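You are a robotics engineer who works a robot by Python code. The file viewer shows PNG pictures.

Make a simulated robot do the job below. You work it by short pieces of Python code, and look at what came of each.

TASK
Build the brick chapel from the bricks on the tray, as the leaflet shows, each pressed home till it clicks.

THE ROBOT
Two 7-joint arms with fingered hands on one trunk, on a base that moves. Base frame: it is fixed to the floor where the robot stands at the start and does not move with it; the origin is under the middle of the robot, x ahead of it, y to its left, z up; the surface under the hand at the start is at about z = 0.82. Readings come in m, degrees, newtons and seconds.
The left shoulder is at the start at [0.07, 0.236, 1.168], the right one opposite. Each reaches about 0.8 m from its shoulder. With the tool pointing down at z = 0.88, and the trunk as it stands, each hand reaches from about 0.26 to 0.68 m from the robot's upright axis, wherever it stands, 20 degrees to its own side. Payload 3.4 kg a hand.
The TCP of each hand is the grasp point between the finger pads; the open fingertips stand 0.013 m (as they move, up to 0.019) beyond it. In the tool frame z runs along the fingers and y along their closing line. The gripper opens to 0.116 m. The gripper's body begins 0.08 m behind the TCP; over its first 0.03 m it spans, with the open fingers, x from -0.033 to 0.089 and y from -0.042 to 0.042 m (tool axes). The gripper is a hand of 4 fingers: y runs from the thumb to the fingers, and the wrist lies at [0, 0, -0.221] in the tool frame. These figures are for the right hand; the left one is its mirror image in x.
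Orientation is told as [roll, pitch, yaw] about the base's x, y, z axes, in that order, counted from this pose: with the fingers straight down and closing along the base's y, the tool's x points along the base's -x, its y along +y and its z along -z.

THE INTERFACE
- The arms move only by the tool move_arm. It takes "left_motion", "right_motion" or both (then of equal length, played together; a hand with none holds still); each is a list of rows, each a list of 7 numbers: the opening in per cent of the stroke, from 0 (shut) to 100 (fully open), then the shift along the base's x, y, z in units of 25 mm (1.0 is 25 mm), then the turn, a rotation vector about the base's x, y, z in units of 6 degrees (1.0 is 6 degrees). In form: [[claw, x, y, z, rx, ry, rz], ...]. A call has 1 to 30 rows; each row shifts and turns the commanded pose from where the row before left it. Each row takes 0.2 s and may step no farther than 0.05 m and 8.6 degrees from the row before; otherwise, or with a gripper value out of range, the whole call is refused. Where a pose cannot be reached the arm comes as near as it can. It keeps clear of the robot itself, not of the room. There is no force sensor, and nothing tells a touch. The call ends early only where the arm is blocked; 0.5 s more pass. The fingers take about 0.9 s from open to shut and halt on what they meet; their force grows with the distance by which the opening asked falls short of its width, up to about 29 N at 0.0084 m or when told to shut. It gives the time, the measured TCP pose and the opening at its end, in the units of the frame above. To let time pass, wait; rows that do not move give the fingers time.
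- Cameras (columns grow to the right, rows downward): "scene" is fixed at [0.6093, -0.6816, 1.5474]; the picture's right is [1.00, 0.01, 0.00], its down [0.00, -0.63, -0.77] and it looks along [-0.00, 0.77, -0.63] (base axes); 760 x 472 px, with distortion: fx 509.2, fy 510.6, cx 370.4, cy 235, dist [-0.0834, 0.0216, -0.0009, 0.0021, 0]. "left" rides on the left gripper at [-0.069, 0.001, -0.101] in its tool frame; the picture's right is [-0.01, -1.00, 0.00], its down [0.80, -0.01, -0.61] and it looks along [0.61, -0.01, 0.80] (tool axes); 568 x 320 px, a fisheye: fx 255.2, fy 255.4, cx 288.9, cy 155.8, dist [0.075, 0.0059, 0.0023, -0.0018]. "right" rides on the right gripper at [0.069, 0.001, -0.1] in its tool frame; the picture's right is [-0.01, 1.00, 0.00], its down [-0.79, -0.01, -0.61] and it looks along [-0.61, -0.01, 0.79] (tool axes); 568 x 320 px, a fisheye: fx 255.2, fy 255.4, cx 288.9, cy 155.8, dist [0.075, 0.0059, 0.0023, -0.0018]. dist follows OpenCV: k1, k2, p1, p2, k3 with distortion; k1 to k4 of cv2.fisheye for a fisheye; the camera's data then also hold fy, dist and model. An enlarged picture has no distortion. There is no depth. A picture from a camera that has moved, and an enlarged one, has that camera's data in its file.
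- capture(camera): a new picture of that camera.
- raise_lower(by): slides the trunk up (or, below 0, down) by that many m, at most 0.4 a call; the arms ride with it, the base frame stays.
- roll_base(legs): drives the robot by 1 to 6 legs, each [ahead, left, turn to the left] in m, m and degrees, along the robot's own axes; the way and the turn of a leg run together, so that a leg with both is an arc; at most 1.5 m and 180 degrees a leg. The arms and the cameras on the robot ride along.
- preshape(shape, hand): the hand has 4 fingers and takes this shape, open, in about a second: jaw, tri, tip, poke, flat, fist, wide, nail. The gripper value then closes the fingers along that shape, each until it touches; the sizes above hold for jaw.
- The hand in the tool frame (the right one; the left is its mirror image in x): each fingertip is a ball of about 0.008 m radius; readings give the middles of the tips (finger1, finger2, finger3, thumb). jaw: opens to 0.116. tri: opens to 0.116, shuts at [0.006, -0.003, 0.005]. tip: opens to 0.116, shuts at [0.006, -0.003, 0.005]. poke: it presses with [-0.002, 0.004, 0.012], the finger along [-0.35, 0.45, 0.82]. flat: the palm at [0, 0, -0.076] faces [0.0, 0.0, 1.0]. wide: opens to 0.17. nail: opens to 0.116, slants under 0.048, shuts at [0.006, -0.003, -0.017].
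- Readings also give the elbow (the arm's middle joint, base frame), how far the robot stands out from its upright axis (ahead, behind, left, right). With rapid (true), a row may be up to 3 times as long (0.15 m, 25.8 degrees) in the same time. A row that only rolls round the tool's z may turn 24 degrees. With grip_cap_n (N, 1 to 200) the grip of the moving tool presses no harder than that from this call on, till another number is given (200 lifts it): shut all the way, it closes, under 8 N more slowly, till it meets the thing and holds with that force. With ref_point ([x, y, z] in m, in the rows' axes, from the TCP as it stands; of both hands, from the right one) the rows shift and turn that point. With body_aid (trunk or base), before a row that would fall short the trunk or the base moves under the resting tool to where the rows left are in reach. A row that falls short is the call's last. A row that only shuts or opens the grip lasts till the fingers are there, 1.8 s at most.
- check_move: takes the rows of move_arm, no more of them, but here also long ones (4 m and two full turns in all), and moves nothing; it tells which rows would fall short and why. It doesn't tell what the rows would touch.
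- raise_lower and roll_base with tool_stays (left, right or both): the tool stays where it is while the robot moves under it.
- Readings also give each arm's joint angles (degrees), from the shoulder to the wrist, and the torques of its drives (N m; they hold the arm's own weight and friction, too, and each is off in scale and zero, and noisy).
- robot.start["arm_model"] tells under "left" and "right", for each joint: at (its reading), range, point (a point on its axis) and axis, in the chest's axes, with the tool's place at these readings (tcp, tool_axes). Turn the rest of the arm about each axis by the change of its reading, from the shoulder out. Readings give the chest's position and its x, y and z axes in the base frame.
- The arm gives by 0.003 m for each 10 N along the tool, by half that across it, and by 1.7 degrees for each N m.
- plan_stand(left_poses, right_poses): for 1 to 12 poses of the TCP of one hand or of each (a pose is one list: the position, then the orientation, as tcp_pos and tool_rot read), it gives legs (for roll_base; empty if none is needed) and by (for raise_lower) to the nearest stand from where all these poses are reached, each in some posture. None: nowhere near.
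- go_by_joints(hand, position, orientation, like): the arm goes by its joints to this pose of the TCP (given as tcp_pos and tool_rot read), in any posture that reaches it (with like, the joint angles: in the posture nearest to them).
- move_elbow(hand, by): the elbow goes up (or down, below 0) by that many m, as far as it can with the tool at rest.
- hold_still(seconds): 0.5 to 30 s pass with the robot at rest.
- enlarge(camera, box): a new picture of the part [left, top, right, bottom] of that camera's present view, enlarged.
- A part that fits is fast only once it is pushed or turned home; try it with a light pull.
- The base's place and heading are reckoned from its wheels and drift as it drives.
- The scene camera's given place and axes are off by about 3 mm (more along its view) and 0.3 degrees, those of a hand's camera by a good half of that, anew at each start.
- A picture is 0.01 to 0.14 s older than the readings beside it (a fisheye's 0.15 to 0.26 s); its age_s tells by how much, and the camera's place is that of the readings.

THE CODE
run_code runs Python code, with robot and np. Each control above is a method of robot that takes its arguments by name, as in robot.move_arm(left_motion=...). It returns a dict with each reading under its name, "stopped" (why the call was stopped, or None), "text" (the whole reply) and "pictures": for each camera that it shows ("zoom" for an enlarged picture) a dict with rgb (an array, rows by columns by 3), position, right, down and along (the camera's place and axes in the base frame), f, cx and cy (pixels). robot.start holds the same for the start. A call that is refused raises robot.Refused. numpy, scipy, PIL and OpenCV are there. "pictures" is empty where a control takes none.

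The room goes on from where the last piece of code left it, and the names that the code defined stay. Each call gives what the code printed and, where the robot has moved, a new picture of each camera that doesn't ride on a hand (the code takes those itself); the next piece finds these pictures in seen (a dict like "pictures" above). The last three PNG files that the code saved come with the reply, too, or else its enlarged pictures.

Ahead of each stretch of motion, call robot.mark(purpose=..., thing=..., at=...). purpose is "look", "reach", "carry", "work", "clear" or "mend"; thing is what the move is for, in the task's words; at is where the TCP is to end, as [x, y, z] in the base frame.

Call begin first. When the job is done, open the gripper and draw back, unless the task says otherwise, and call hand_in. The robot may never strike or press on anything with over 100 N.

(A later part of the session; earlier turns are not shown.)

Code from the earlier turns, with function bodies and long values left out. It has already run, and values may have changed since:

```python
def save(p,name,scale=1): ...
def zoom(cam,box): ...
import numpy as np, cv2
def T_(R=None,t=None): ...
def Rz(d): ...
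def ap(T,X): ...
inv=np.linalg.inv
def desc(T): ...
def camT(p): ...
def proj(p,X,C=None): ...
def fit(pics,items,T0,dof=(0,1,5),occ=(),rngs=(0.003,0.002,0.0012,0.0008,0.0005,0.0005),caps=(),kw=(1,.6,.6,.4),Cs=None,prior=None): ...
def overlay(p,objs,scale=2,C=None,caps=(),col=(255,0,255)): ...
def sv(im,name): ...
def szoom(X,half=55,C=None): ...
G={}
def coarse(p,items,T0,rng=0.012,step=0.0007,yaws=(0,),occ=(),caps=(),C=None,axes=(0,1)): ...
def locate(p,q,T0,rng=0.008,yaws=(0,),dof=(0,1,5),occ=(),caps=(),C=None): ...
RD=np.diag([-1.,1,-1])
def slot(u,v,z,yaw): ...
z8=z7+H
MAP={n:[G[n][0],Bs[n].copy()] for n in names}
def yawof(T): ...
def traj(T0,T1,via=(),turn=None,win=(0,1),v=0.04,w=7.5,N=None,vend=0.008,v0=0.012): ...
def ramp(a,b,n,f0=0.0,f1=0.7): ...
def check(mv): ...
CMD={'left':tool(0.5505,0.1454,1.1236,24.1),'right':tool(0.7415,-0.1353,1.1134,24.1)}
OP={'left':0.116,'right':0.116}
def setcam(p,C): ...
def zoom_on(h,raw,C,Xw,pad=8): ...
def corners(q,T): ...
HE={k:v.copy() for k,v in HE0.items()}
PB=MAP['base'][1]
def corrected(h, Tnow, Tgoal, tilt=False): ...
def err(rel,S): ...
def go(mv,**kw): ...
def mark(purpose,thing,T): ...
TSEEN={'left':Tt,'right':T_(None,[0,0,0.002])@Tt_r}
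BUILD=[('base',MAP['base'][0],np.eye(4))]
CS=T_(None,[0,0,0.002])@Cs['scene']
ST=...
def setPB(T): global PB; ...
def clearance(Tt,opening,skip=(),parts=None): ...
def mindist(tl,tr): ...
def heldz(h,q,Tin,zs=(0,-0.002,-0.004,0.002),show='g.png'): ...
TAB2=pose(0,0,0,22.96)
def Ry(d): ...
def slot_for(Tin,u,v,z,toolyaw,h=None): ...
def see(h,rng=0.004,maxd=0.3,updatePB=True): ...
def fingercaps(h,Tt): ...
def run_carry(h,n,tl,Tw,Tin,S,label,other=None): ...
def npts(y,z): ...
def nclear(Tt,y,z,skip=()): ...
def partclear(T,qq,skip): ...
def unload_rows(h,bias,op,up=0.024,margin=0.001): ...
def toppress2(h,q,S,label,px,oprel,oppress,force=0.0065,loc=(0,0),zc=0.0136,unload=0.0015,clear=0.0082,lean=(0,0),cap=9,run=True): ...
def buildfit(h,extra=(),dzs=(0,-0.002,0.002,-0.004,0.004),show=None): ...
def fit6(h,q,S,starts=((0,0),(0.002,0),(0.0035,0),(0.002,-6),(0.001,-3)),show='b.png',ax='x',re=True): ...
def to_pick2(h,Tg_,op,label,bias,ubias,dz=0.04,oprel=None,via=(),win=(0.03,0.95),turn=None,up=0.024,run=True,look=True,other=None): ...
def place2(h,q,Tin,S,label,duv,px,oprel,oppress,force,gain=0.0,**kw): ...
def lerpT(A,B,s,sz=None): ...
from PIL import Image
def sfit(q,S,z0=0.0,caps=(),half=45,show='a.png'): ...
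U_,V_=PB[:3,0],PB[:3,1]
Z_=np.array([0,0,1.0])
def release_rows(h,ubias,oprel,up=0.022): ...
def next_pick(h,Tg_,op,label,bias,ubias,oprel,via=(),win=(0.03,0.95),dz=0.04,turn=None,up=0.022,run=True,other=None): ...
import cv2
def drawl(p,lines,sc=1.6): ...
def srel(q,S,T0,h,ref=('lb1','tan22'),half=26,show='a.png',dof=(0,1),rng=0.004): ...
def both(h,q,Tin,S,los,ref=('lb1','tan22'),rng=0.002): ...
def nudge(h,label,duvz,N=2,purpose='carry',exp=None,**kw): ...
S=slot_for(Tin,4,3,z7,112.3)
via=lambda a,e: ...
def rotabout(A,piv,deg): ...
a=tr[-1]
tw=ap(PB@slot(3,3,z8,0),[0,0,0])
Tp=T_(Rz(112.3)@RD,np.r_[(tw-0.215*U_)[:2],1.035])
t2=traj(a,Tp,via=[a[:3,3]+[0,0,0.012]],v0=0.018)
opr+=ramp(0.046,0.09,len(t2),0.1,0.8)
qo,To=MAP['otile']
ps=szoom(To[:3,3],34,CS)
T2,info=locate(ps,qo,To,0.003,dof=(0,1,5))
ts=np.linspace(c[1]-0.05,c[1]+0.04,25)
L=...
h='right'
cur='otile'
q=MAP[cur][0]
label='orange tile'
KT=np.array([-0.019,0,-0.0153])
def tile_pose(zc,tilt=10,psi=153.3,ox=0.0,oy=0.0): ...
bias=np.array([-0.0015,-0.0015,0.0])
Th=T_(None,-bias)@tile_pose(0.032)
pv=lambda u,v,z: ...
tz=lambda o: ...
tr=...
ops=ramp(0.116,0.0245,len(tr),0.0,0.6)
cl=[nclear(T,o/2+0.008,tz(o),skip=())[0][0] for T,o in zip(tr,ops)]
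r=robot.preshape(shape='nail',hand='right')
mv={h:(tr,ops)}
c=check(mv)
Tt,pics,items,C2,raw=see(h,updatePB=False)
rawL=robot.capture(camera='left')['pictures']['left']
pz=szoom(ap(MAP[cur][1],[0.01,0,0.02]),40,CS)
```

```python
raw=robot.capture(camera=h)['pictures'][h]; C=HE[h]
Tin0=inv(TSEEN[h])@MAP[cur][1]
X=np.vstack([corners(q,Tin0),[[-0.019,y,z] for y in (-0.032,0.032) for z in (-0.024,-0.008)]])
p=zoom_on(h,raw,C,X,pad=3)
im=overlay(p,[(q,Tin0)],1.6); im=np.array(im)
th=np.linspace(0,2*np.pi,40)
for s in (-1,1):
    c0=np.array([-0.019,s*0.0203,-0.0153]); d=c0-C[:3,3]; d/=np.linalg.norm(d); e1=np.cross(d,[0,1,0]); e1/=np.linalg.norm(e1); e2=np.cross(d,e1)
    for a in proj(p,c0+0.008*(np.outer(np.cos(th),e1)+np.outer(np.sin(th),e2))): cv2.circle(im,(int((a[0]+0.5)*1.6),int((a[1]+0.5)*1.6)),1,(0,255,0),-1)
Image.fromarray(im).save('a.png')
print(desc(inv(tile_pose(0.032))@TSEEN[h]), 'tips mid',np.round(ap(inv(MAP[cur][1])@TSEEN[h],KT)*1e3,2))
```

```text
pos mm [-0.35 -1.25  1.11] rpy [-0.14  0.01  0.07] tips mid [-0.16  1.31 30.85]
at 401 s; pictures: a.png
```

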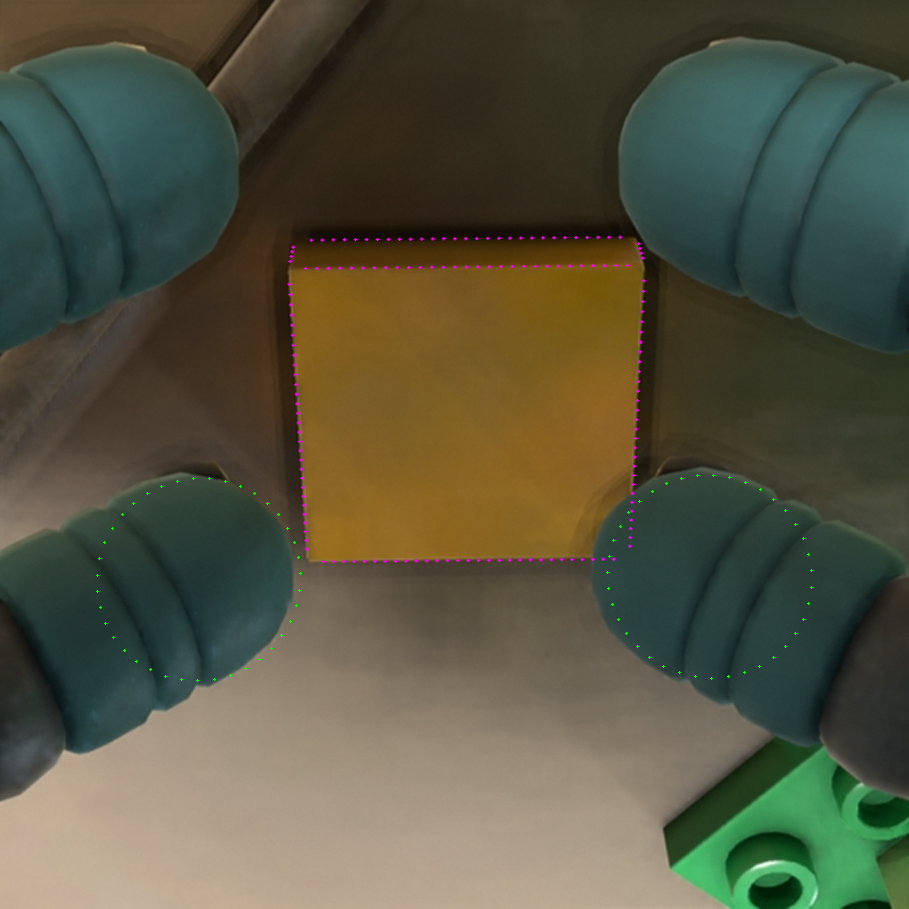

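```python
KT=np.array([-0.019,-0.0009,-0.0153])
Tc=corrected(h,TSEEN[h],tile_pose(0.0175,ox=-0.0005))
tl=[lerpT(CMD[h],Tc,s,sz) for s,sz in ((0.7,0.35),(1,0.78),(1,1))]
mv={h:(tl,OP[h])}; c=check(mv); assert c.startswith('every'),c
mark('reach',label,Tc); go(mv)
Tt,pics,items,C2,raw=see(h,updatePB=False); save(raw,'r.png',2)
print('tips mid',np.round(ap(inv(MAP[cur][1])@TSEEN[h],KT)*1e3,2),ST['right_fingertips'],ST['right_joint torques'])
pz=zoom('left',[325,145,380,195]); save(pz,'l.png',1.5)
pz=szoom(ap(MAP[cur][1],[0.01,0,0.012]),30,CS); save(pz,'s.png',1.4)
```

```text
right t=402.0 rows 3 read-cmd mm [-1.8  1.9  0.8] deg [-0.4  0.1 -0.3] open 0.0238 q [76.3, -2.0, -87.7, 36.4, -110.7, 80.9, 1.4]
seen ['otile'] med px 0.20 tcp-cmd mm [-0.01 -1.55  1.03] rot [-0.05  0.06 -0.13] plate moved [0.86 0.53 0.41]
tips mid [ 1.02 -0.6  19.7 ] [[0.0187, 0.0203, -0.0166], [-0.0189, 0.0202, -0.0176], [-0.0191, -0.0203, -0.0164], [0.0199, -0.021, -0.0168]] [16.31, -0.66, 3.95, 0.17, -0.3, -0.06, -0.08]
at 402 s; pictures: scene, r.png, l.png, s.png
```

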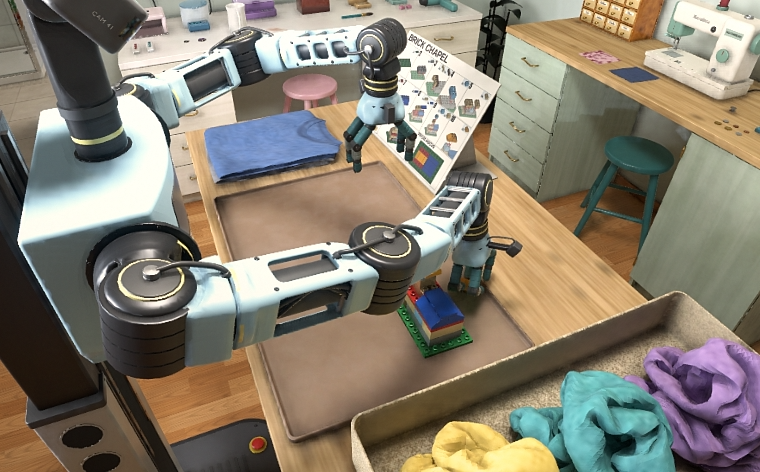

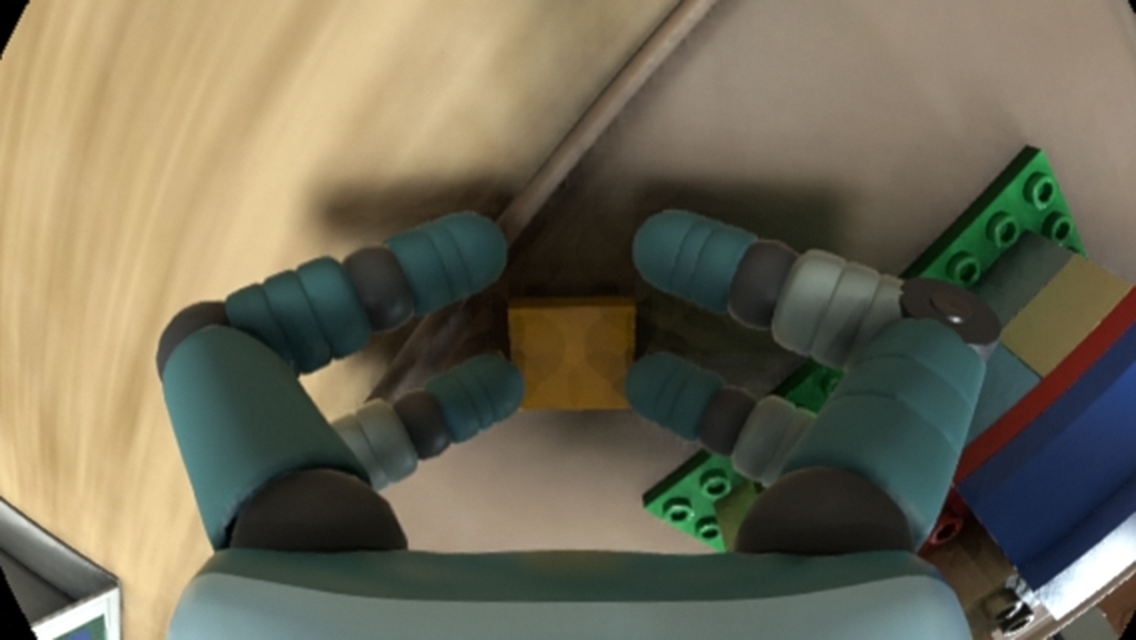

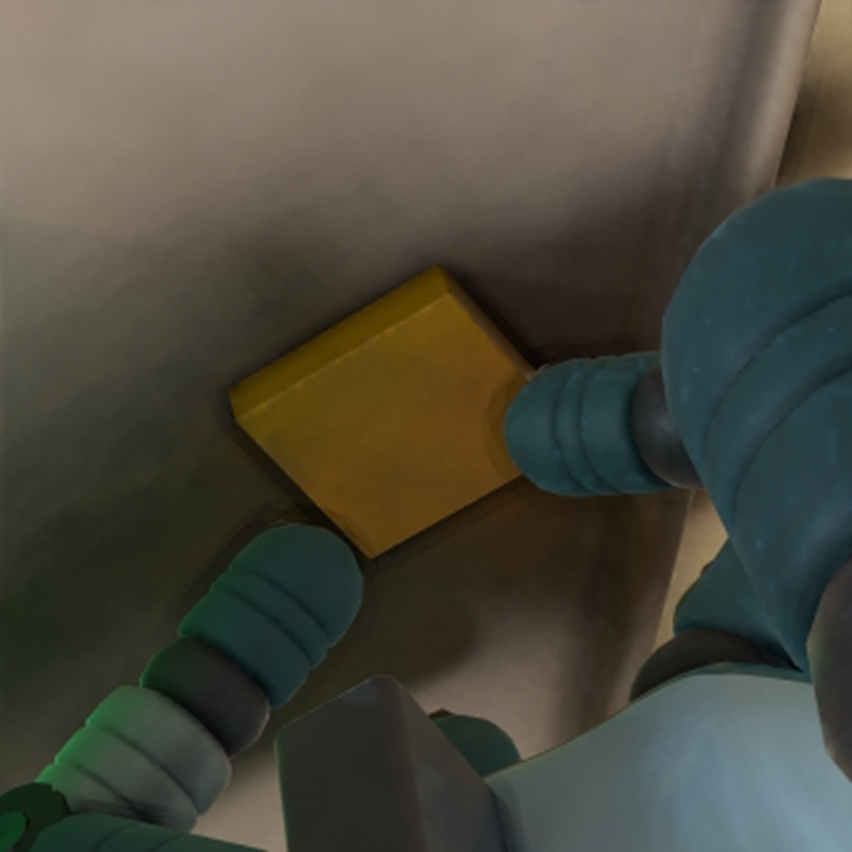

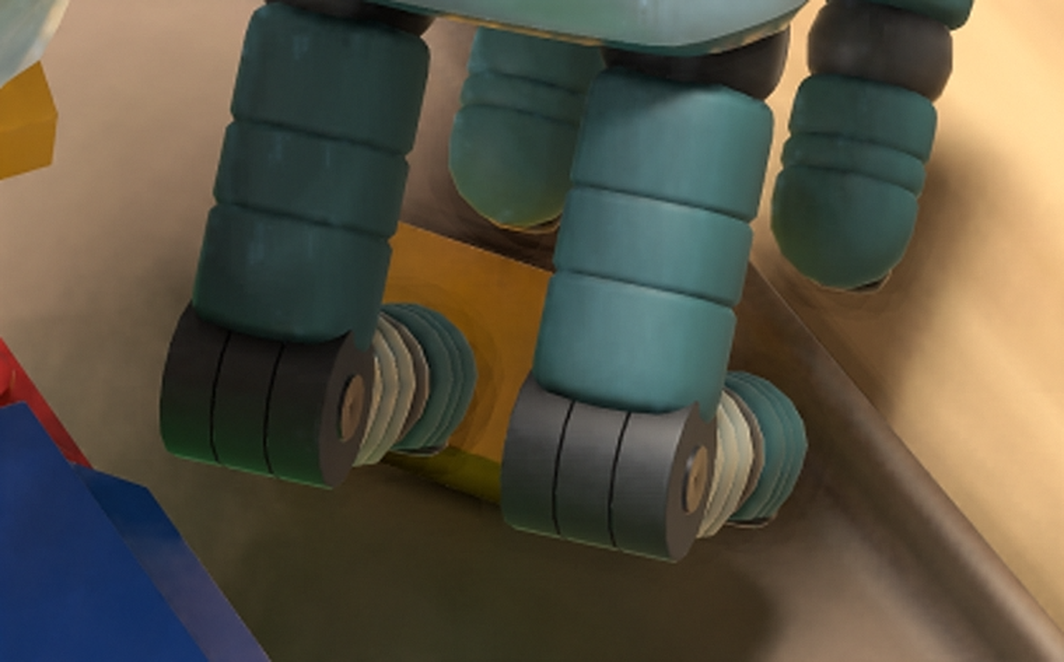

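```python
def balls(p,Tt,pts,im,sc,col=(0,255,0),r=0.008):
    Cc=camT(p)[:3,3]
    for c0 in pts:
        c0=ap(Tt,c0); d=c0-Cc; d/=np.linalg.norm(d); e1=np.cross(d,[0.3,1,0]); e1/=np.linalg.norm(e1); e2=np.cross(d,e1)
        for a in proj(p,c0+r*(np.outer(np.cos(th),e1)+np.outer(np.sin(th),e2))): cv2.circle(im,(int((a[0]+0.5)*sc),int((a[1]+0.5)*sc)),1,col,-1)
    return im
pts=[np.array([x,y-0.0009,-0.0153]) for x in (-0.019,0.019) for y in (-0.0203,0.0203)]
ps=szoom(ap(MAP[cur][1],[0.01,0,0.012]),30,CS); setcam(ps,CS)
im=np.array(overlay(ps,[(q,MAP[cur][1])],1.5)); Image.fromarray(balls(ps,TSEEN[h],pts,im,1.5)).save('s.png')
TgL=buildfit('left')
rawL=robot.capture(camera='left')['pictures']['left']; CL=TSEEN['left']@HE['left']
pl=zoom_on('left',rawL,CL,np.vstack([corners(q,MAP[cur][1]),ap(TSEEN[h],np.array(pts[:2]))]),pad=8)
T3,i3=locate(pl,q,MAP[cur][1],0.003,dof=(0,1,5),caps=fingercaps(h,TSEEN[h])); print(i3,desc(inv(MAP[cur][1])@T3))
sh_=T_(None,T3[:3,3]-MAP[cur][1][:3,3])
im=np.array(overlay(pl,[(q,T3)],1.6)); Image.fromarray(balls(pl,sh_@TSEEN[h],pts,im,1.6)).save('l.png')
```

```text
build {'n': 1913, 'med': 0.202, 'inl': 0.5} 0.002 tcp-cmd mm [ 2.28 -5.26  4.75] rot [ 0.77  0.24 -0.08]
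{'n': 137, 'med': 0.043, 'inl': 0.77} pos mm [ 3.6  -2.18  0.  ] rpy [ 0.    0.   -0.18]
at 402 s; pictures: s.png, l.png
```

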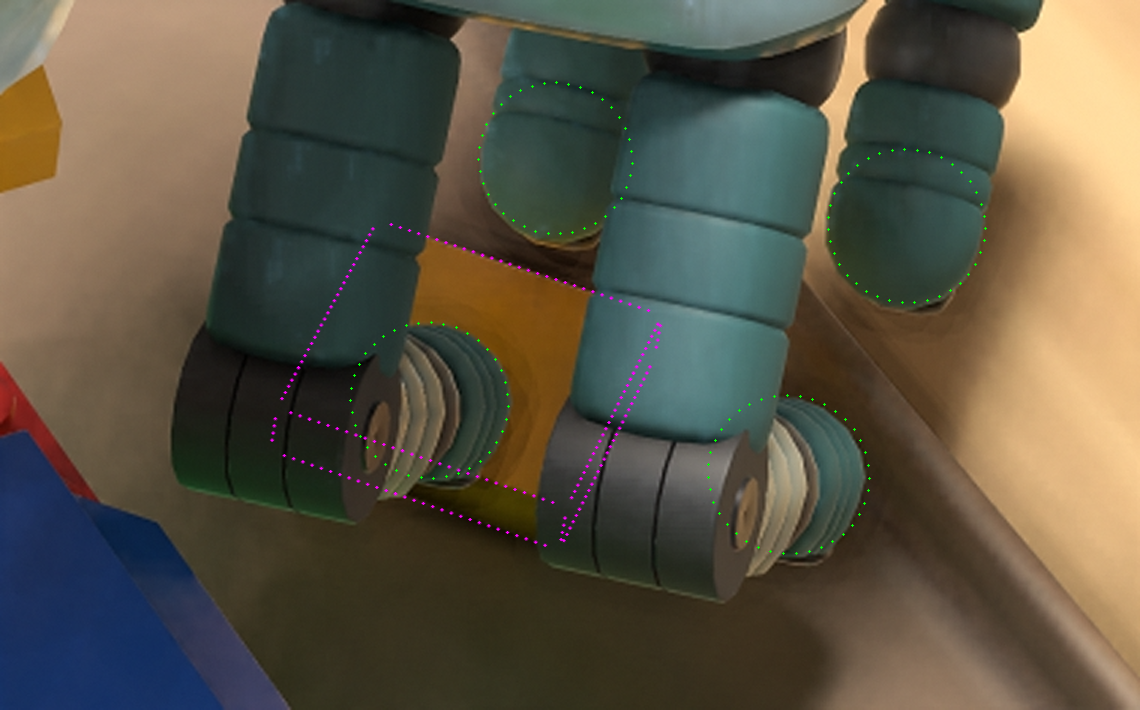

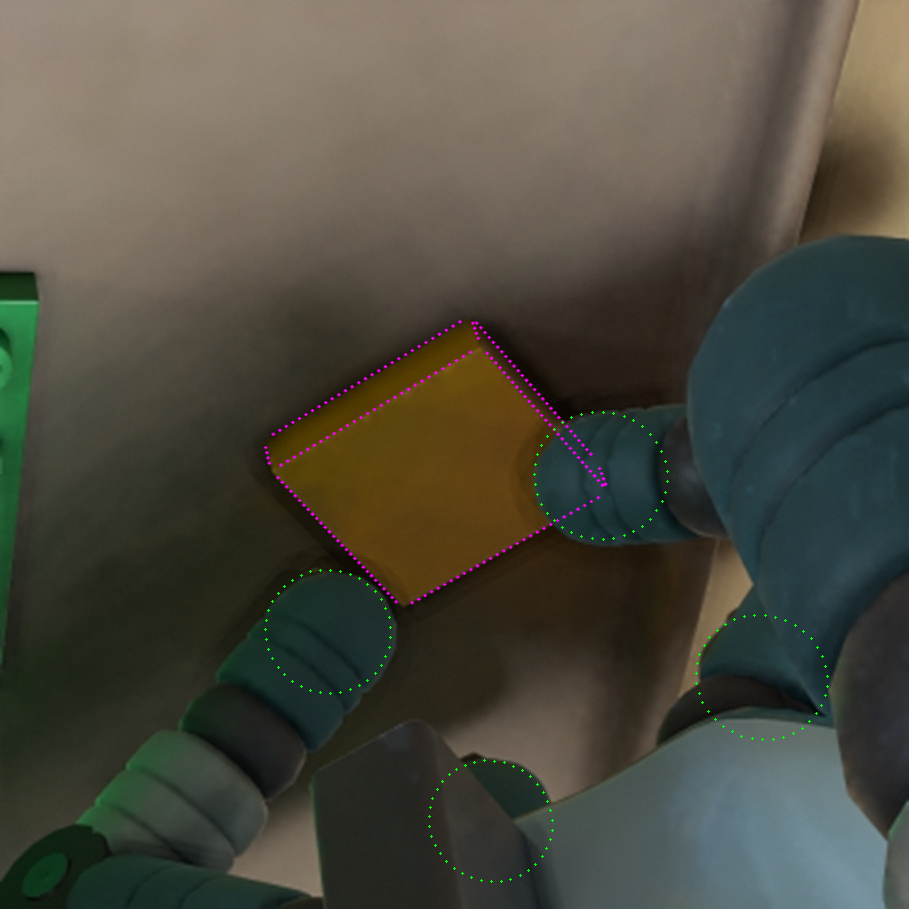

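```python
seq=[(0.0160,0.0245),(0.0132,0.0245),(0.0130,0.021),(0.0126,0.0175),(0.0120,0.0175),(0.0120,0.011)]
tl=[corrected(h,TSEEN[h],tile_pose(z_,ox=-0.0003)) for z_,o in seq]; ops=[o for z_,o in seq]
mv={h:(tl,ops)}; c=check(mv); assert c.startswith('every'),c
mark('reach',label,tl[-1]); go(mv,grip_cap_n=4)
print(ST['right_fingertips'],ST['right_joint torques'])
Tt,pics,items,C2,raw=see(h,updatePB=False); save(raw,'r.png',2)
print('tips mid',np.round(ap(inv(MAP[cur][1])@TSEEN[h],KT)*1e3,2))
pz=zoom('left',[325,145,380,195]); save(pz,'l.png',1.5)
pz=szoom(ap(MAP[cur][1],[0.01,0,0.012]),30,CS); save(pz,'s.png',1.4)
```

```text
right t=413.2 rows 6 read-cmd mm [-1.   2.   1.7] deg [-0.3  0.1 -0.2] open 0.0216 q [75.7, -3.2, -87.8, 34.3, -110.8, 80.1, 0.7]
[[0.0191, 0.0163, -0.0181], [-0.0194, 0.018, -0.0173], [-0.0195, -0.0179, -0.0193], [0.0194, -0.0176, -0.0188]] [14.59, -1.21, 3.76, 0.68, -0.13, -0.27, -0.06]
seen ['otile'] med px 0.18 tcp-cmd mm [-0.37 -1.22  1.92] rot [ 0.03 -0.04 -0.07] plate moved [1.3  0.64 0.52]
tips mid [-0.77  0.1  12.88]
at 416 s; pictures: scene, r.png, l.png, s.png
```

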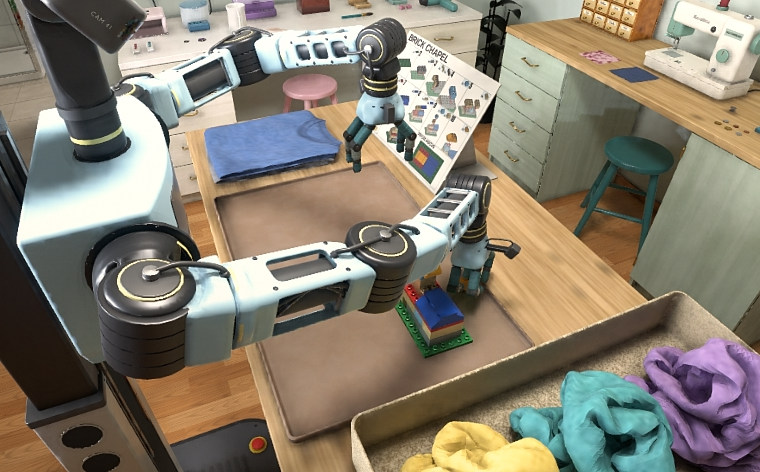

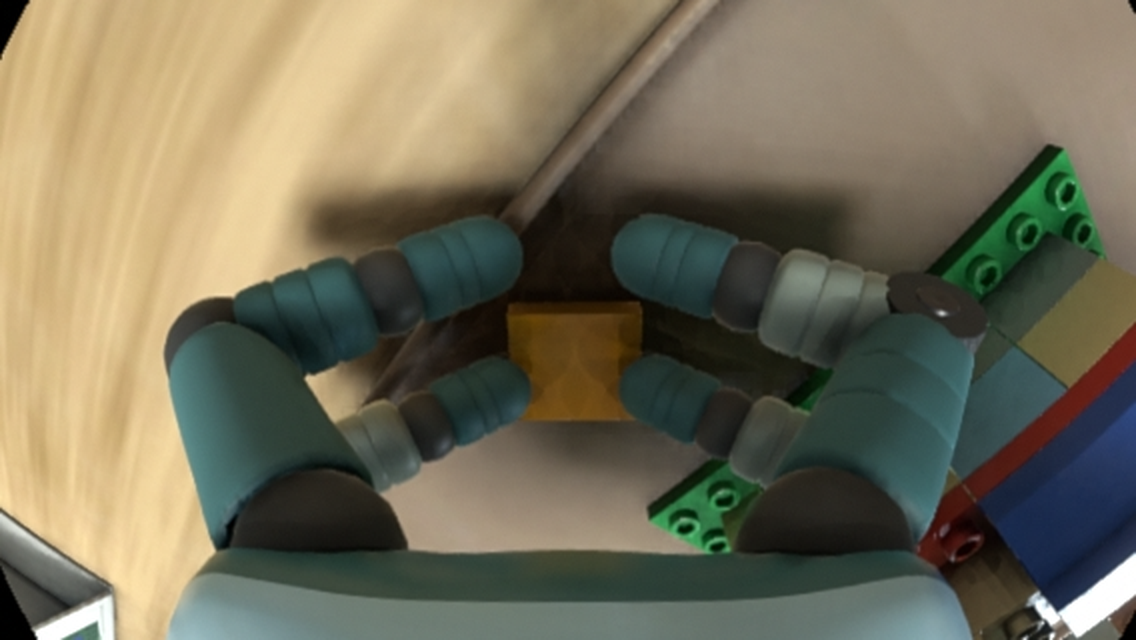

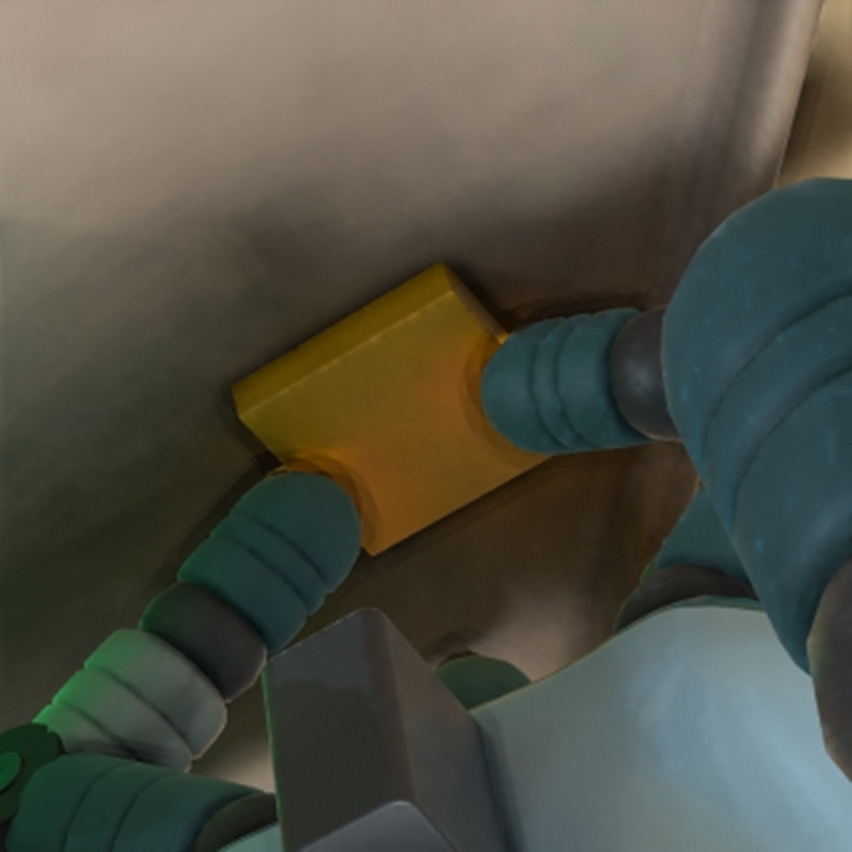

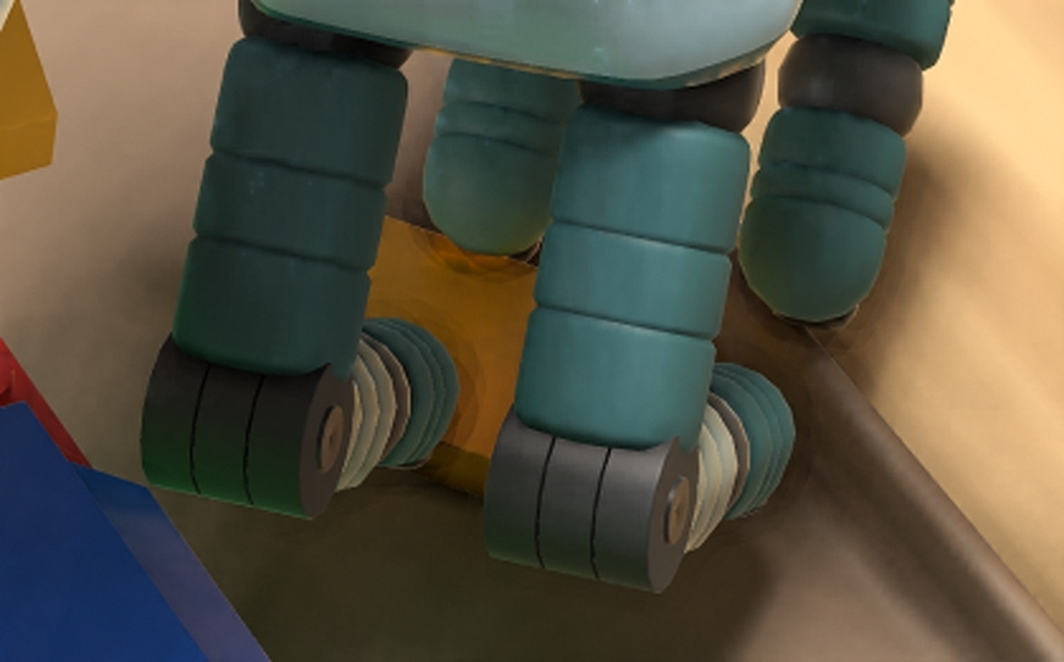

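```python
Tin=inv(TSEEN[h])@MAP[cur][1]; Tin_0=Tin.copy(); print(desc(inv(T_(RD@Ry(10)).copy()).copy()@Tin) if False else '')
A=CMD[h]; tl=[T_(None,[0,0,z_*1e-3])@A for z_ in (1.2,2.5,4,6.5,10,13)]
mark('carry',label,tl[-1]); go({h:(tl,OP[h])})
print(ST['right_fingertips'])
raw=robot.capture(camera=h)['pictures'][h]; save(raw,'r.png',2)
Tin,info=heldz(h,q,Tin,zs=(0,-0.0015,0.0015))
print('level frame: now',desc(T_(Ry(10))@Tin),' before',desc(T_(Ry(10))@Tin_0))
pz=zoom('left',[325,145,380,195]); save(pz,'l.png',1.5)
```

```text
right t=417.9 rows 6 read-cmd mm [-1.9  1.5  0.1] deg [-0.4  0.1 -0.2] open 0.0216 q [76.8, -1.9, -87.6, 37.0, -110.5, 81.5, 1.7]
[[0.0191, 0.0163, -0.0181], [-0.0194, 0.018, -0.0173], [-0.0189, -0.0189, -0.0177], [0.0194, -0.0176, -0.0188]]
in hand pos mm [20.44 -0.77  2.35] rpy [  -0.63    8.75 -179.41] {'n': 115, 'med': 0.035, 'inl': 1.0}
level frame: now pos mm [-20.54  -0.77   1.23] rpy [179.27   1.25  -0.59]  before pos mm [-20.6   -0.79   1.11] rpy [179.95  -0.02   0.05]
at 419 s; pictures: scene, r.png, g.png, l.png
```

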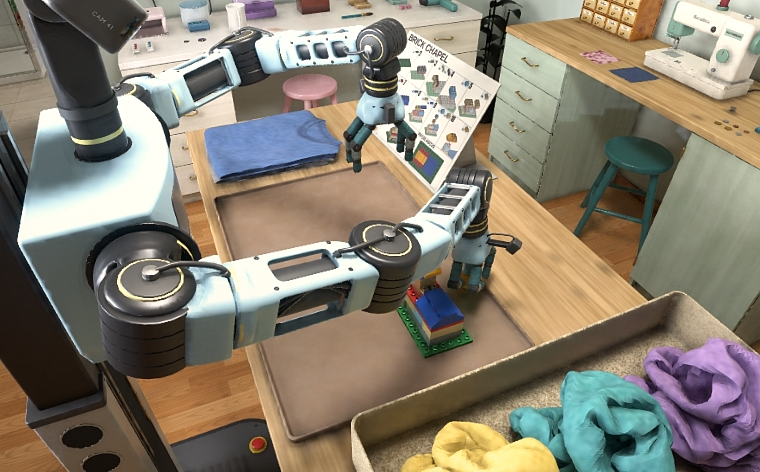

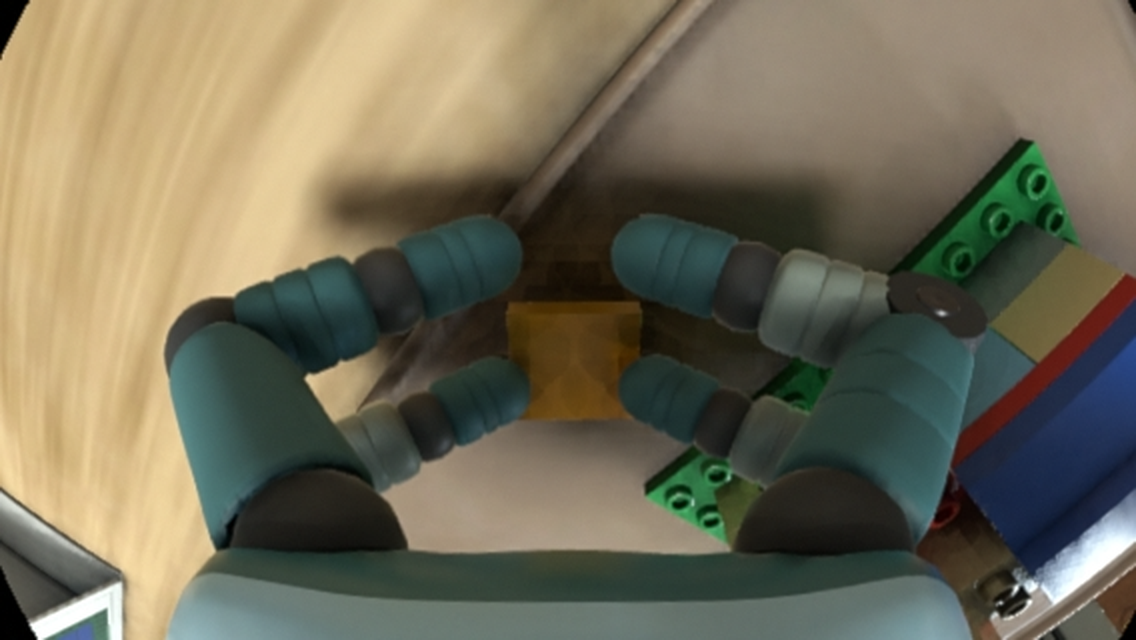

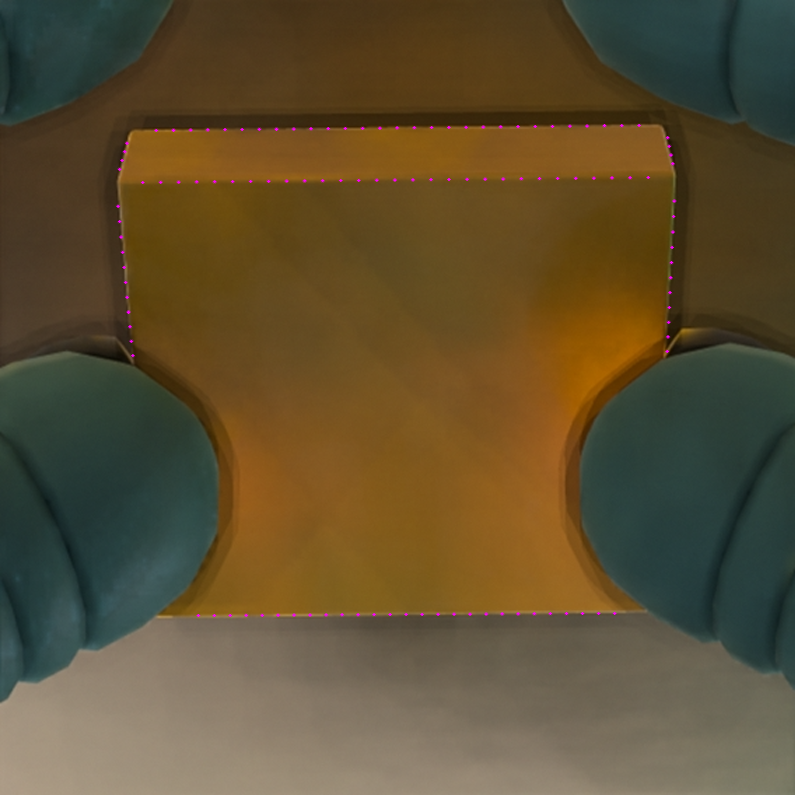

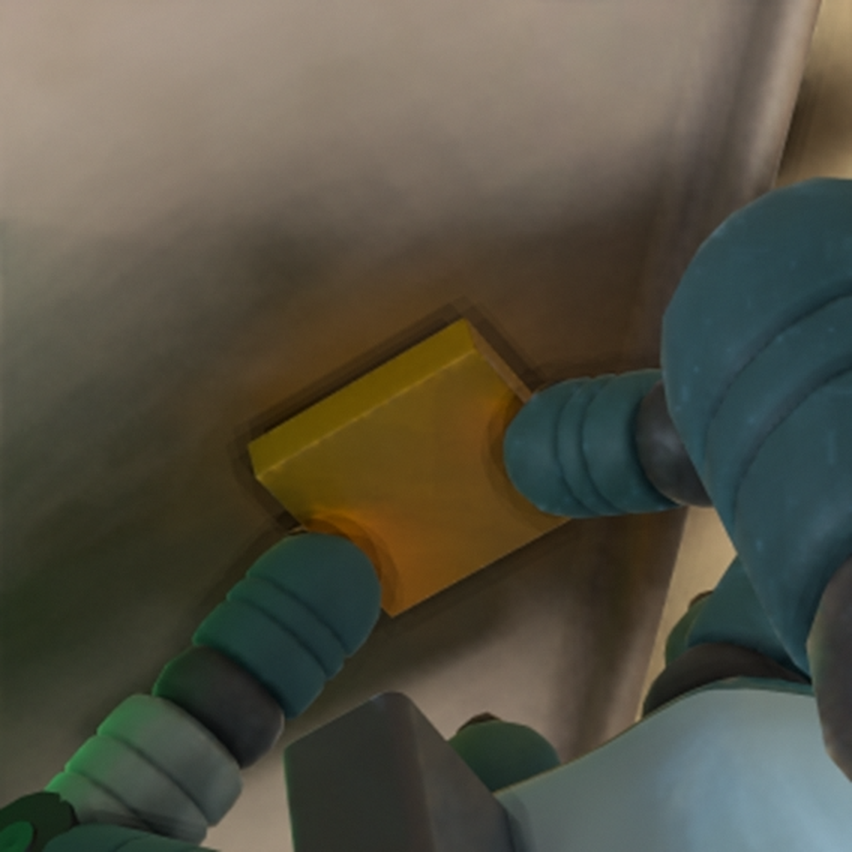

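```python
S=slot_for(Tin,3,3,z8,112.3); print(desc(S))
Tin_m=lerpT(Tin_0,Tin,0.6,0.6)
Tw=PB@T_(None,[0,0,0.0085])@S@inv(Tin_m); bias=np.array([-0.0015,-0.0014,0.0003]); Tc=T_(None,-bias)@Tw; print(desc(Tc),yawof(Tc))
a=CMD[h][:3,3]; e=Tc[:3,3]
tl=traj(CMD[h],Tc,via=[a+0.05*Z_+0.002*V_, np.r_[(0.92*a+0.08*e)[:2],e[2]+0.002], np.r_[(0.45*a+0.55*e)[:2],e[2]+0.024], e+0.014*Z_],win=(0.25,0.92),v=0.02,v0=0.005,vend=0.004)
for T in tl: print(np.round(T[:3,3],3),nclear(T_(None,bias)@T,0.018,-0.0175,skip=(cur,))[0],partclear(T_(None,bias)@T@Tin,q,(cur,)))
print(check({h:(tl,OP[h])}),mindist(tl,[CMD['left']]))
```

```text
pos mm [-32.   0. 128.] rpy [0. 0. 0.]
pos mm [722.49 -42.45 959.11] rpy [-179.54   -9.26  -68.3 ] 111.69814316486423
[0.821 0.023 0.846] (11.0, 'red2') (34.6, 'base')
[0.822 0.023 0.865] (16.2, 'bs1') (45.7, 'base')
[0.821 0.023 0.884] (23.8, 'bs1') (48.3, 'red2')
[0.82  0.022 0.903] (24.7, 'os1') (53.3, 'red2')
[0.818 0.021 0.922] (21.4, 'os1') (61.6, 'lb1')
[0.814 0.018 0.94 ] (23.4, 'os1') (58.9, 'os2')
[0.807 0.013 0.957] (30.7, 'os1') (52.7, 'os2')
[0.795 0.005 0.969] (37.4, 'os2') (44.4, 'os2')
[ 0.78  -0.004  0.976] (35.2, 'os2') (34.9, 'os2')
[ 0.764 -0.015  0.979] (31.8, 'os2') (27.5, 'os2')
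[ 0.749 -0.025  0.979] (29.6, 'os2') (24.1, 'os2')
[ 0.733 -0.035  0.975] (25.5, 'os2') (20.0, 'os2')
[ 0.723 -0.042  0.967] (17.3, 'os2') (11.6, 'os2')
[ 0.722 -0.042  0.959] (10.1, 'os1') (4.2, 'os2')
every row is in reach (14 rows) 0.23
at 421 s; pictures: scene
```

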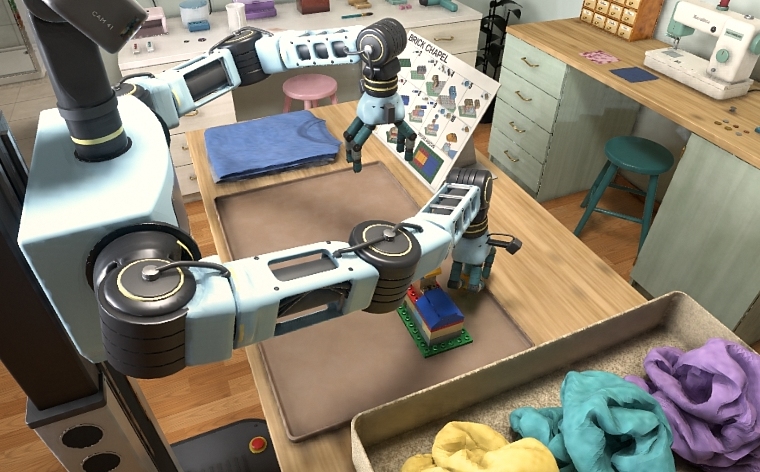

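```python
T1,info=heldz(h,q,Tin,zs=(0,),show=None); dd=np.linalg.norm(T1[:3,3]-Tin[:3,3]); print(dd); assert dd<0.0008
if cur not in G: G[cur]=[q,MAP[cur][1]]
Tg,Tin,rel=run_carry(h,cur,tl,Tw,Tin,S,label)
pz=zoom('left',[258,215,318,275]); save(pz,'l.png',1.5)
```

```text
in hand pos mm [20.45 -0.84  2.35] rpy [  -0.31    8.72 -179.6 ] {'n': 115, 'med': 0.035, 'inl': 1.0}
6.651940695523734e-05
right t=426.9 rows 14 read-cmd mm [ 0.3 -1.6  1. ] deg [-0.  -0.1  0. ] open 0.0215 q [88.2, 21.3, -85.9, 86.2, -96.2, 101.6, 66.6]
build {'n': 1227, 'med': 0.095, 'inl': 0.8} tcp-cmd mm [-0.92 -3.38  0.12] rot [ 0.37  0.23 -0.19]
held {'n': 115, 'med': 0.02, 'inl': 1.0} in hand pos mm [21.01 -1.08  1.72] rpy [   0.43    8.94 -179.99]
off slot (u,v,z) mm [1.61 0.18 7.72] rot deg [ 0.8   0.11 -0.51]
[14.55, -0.07, 6.81, -1.02, -0.27, 0.21, -0.08] [[0.0191, 0.0163, -0.0181], [-0.0194, 0.018, -0.0173], [-0.0189, -0.0189, -0.0177], [0.0194, -0.0176, -0.0188]]
at 432 s; pictures: scene, a.png, l.png
```

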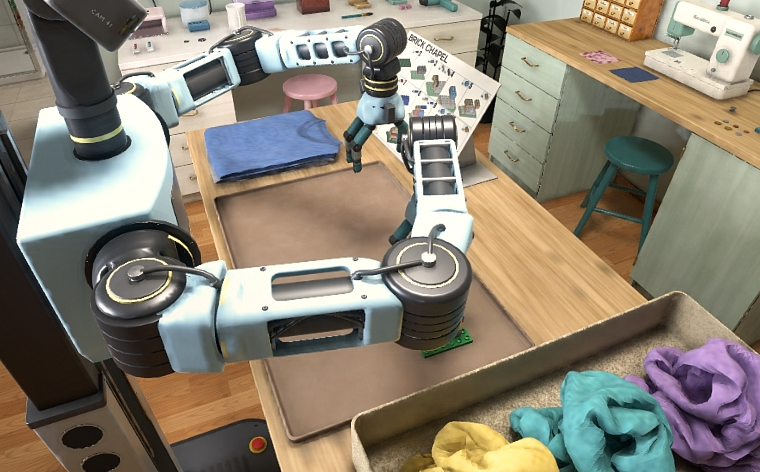

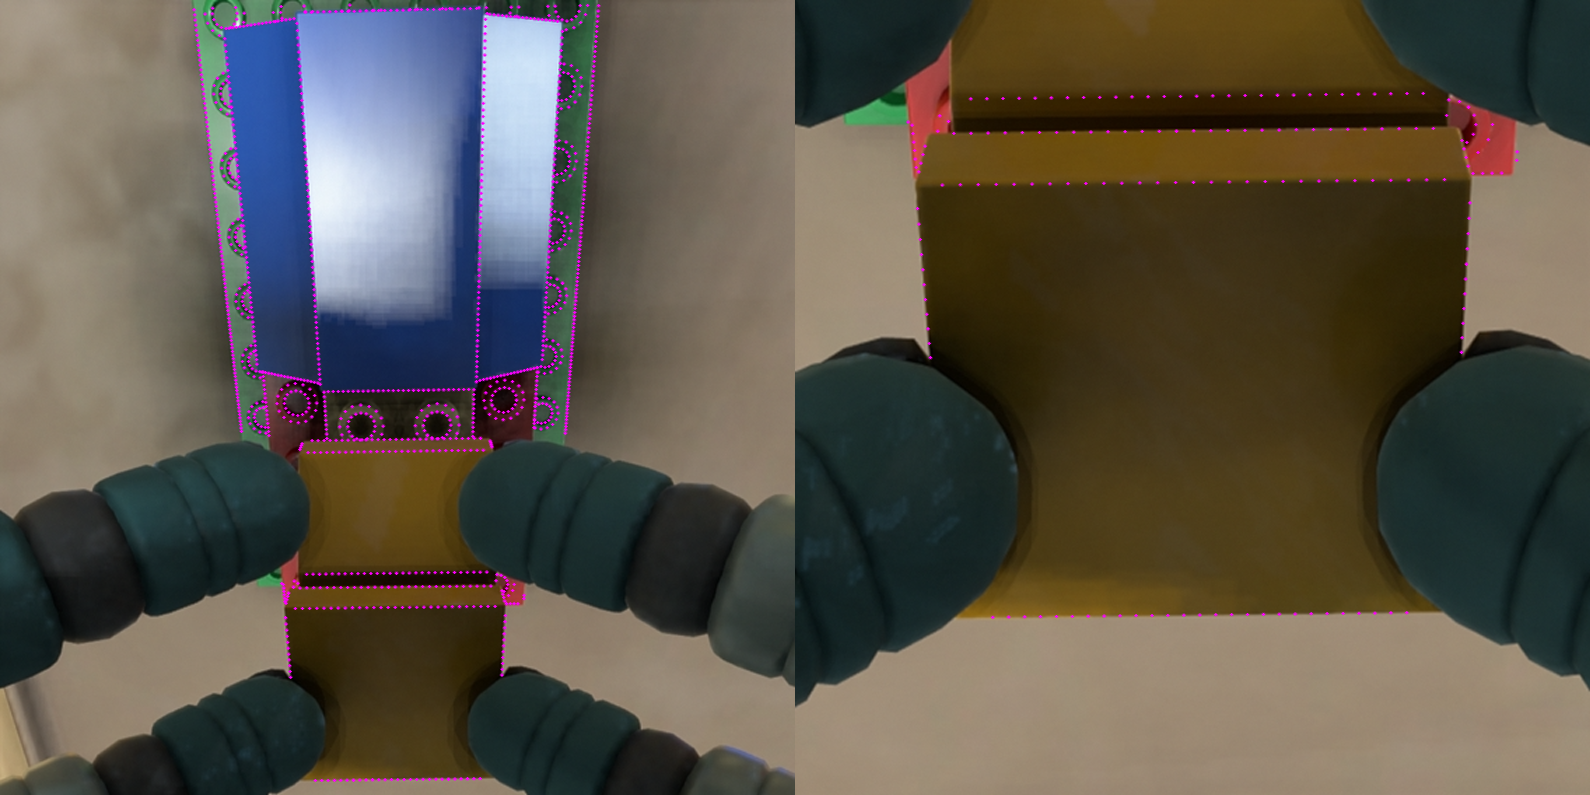

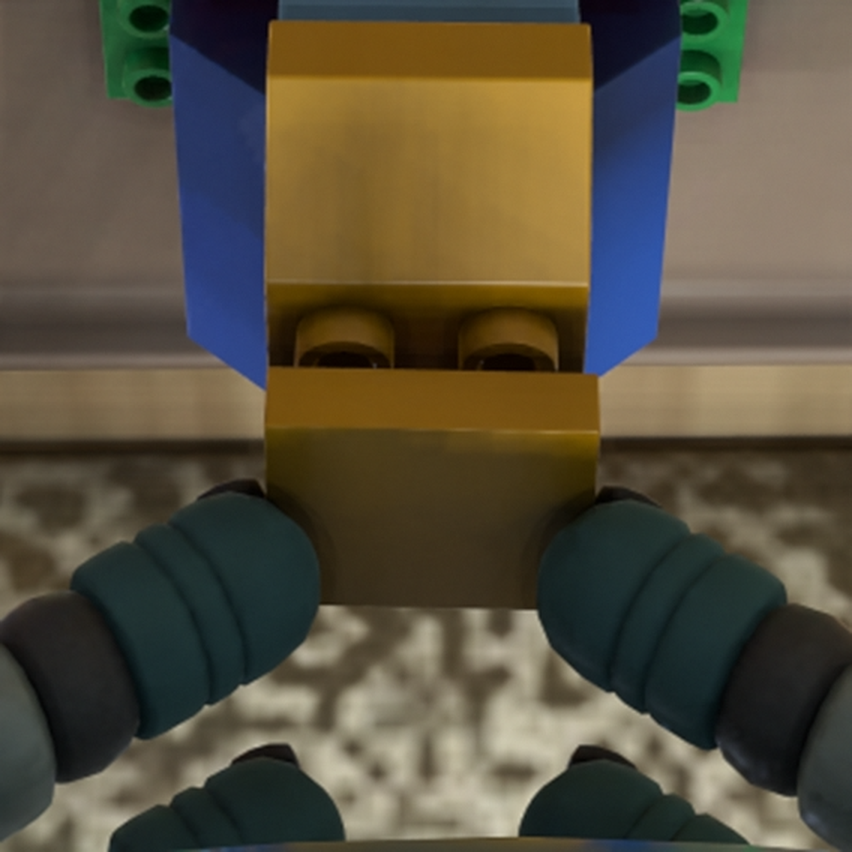

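```python
def lrel(q,S,T0,ref=('os1','os2'),show='l.png'):
    rawL=robot.capture(camera='left')['pictures']['left']; CL=TSEEN['left']@HE['left']
    its=[(qq,S_) for n,qq,S_ in BUILD if n in ref]
    p=zoom_on('left',rawL,CL,np.vstack([corners(qq,PB@S_) for qq,S_ in its]+[corners(q,PB@T0)]),pad=10)
    caps=fingercaps('right',TSEEN['right']); best=None
    for du in (-0.006,-0.003,0,0.003,0.006):
        try: Tp_,i1=locate(p,its,PB@T_(None,[du,0,0]),0.003,dof=(0,1),occ=[(q,PB@T_(None,[du,0,0])@T0)],caps=caps)
        except Exception: continue
        if best is None or i1['n']*i1['inl']>best[1]['n']*best[1]['inl']: best=(Tp_,i1)
    Tp_,i1=best; print('tower',desc(inv(PB)@Tp_),i1); res=[]
    for du in (-0.003,-0.0015,0,0.0015,0.003):
        try: T,i=fit([p],[(q,np.eye(4))],Tp_@T_(None,[du,0,0])@T0,dof=(0,1,5),occ=[(a,Tp_@b) for a,b in its],caps=caps,rngs=(0.0012,0.0007,0.0005,0.0004))
        except Exception: continue
        res.append((i['n']*i['inl'],T,i))
    _,T,i=max(res,key=lambda a:a[0]); print(i,end=' left: '); d,r_=err(inv(Tp_)@T,S)
    if show: sv(overlay(p,[(q,T)]+[(a,Tp_@b) for a,b in its],1.6,caps=caps),show)
    ray=(inv(PB)@CL)[:3,3]-ap(S,[0,0,q.h]); return np.array(d),r_,ray/ray[2]
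def two(Tg,rel):
    d,r_=err(rel,S); d2,r2,ray=lrel(q,S,rel)
    lo=(inv(Tg)@HE['right'])[:3,3]-ap(rel,[0,0,q.h]); lo=lo/lo[2]
    A=(ray-lo)[:2]; b=(np.array(d)-d2)[:2]-ray[:2]*(d[2]-d2[2]); t=A@b/(A@A)
    ph=np.array(d)+t*lo; ps_=d2+(t+d[2]-d2[2])*ray
    print('BOTH: right',np.round(ph,2),'left',np.round(ps_,2),'yaw',np.round([r_[2],r2[2]],2),'rays',np.round(lo,2),np.round(ray,2))
    return (ph+ps_)/2
dd=two(Tg,rel)
```

```text
off slot (u,v,z) mm [1.61 0.18 7.72] rot deg [ 0.8   0.11 -0.51]
tower pos mm [-0.46  0.11  0.  ] rpy [0. 0. 0.] {'n': 165, 'med': 0.113, 'inl': 0.67}
{'n': 84, 'med': 0.08, 'inl': 0.74} left: off slot (u,v,z) mm [0.93 0.64 7.73] rot deg [ 0.8   0.11 -0.4 ]
BOTH: right [1.4  0.19 7.41] left [1.4  0.64 7.41] yaw [-0.51 -0.4 ] rays [ 0.7  -0.03  1.  ] [-1.49 -0.01  1.  ]
at 434 s; pictures: l.png
```

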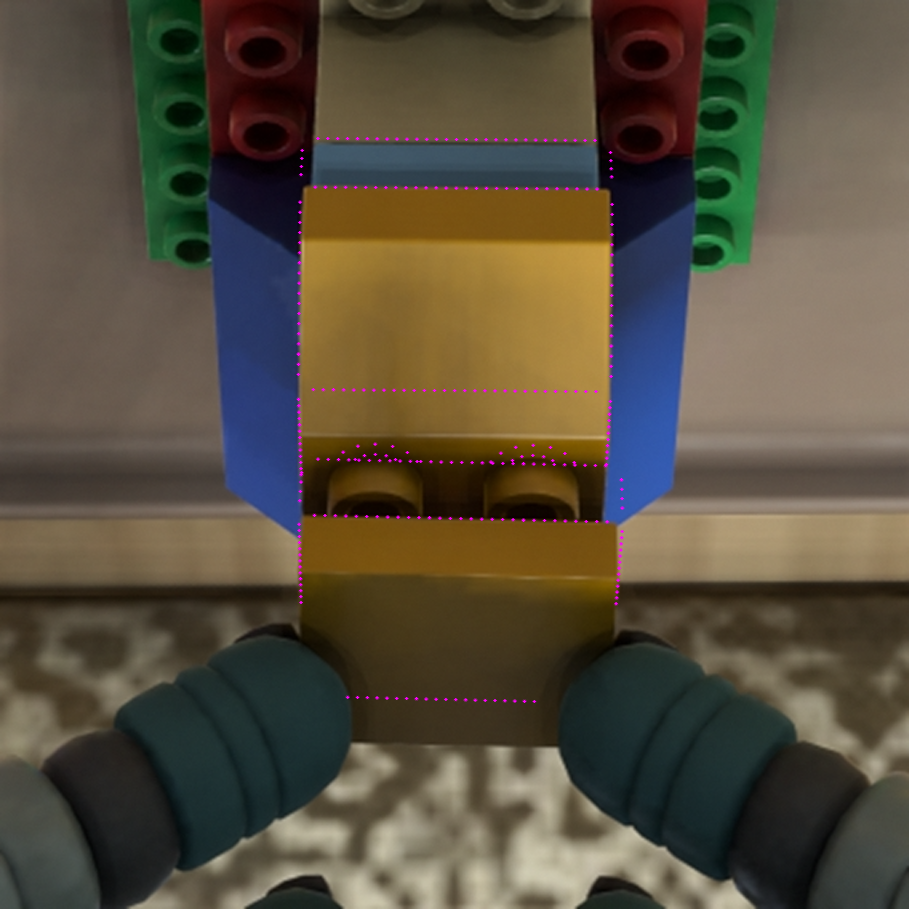

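```python
def leftpose():
    rawL=robot.capture(camera='left')['pictures']['left']; C=HE['left']
    its=[(qq,S_) for n,qq,S_ in BUILD]; Tg0=inv(T_(None,[0.001,-0.001,0.001])@CMD['left'])@PB
    p=zoom_on('left',rawL,C,np.vstack([corners(qq,Tg0@S_) for qq,S_ in its]),pad=10); best=None
    caps=fingercaps('left',np.eye(4))
    for du in (-0.008,-0.004,0,0.004,0.008):
        try:
            T1=coarse(p,its,Tg0@T_(None,[du,0,0]),0.003,caps=caps)
            T,i=fit([p],its,T1,dof=range(6),occ=[(q,T1@rel)],caps=caps,rngs=(0.002,0.0015,0.001,0.001,0.0007,0.0005,0.0005),kw=(1,.5,.8,.15))
        except Exception as ex: continue
        print(du,i)
        if best is None or i['n']*i['inl']>best[1]['n']*best[1]['inl']: best=(T,i)
    TSEEN['left']=PB@inv(best[0]); print(desc(TSEEN['left']),desc(CMD['left']))
leftpose()
dd=two(Tg,rel)
```

```text
-0.008 {'n': 1792, 'med': 0.2, 'inl': 0.5}
-0.004 {'n': 1820, 'med': 0.194, 'inl': 0.51}
0 {'n': 2602, 'med': 0.136, 'inl': 0.65}
0.004 {'n': 2609, 'med': 0.136, 'inl': 0.65}
0.008 {'n': 2623, 'med': 0.137, 'inl': 0.64}
pos mm [ 633.59  173.22 1034.13] rpy [-179.87    0.07  -67.75] pos mm [ 633.19  174.75 1035.  ] rpy [180.    0.  -67.7]
off slot (u,v,z) mm [1.61 0.18 7.72] rot deg [ 0.8   0.11 -0.51]
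tower pos mm [0.21 0.03 0.  ] rpy [0. 0. 0.] {'n': 181, 'med': 0.086, 'inl': 0.71}
{'n': 109, 'med': 0.122, 'inl': 0.72} left: off slot (u,v,z) mm [2.1  0.33 7.72] rot deg [ 0.8   0.11 -0.69]
BOTH: right [1.77 0.17 7.93] left [1.77 0.33 7.93] yaw [-0.51 -0.69] rays [ 0.7  -0.03  1.  ] [-1.57 -0.01  1.  ]
at 438 s; pictures: l.png
```

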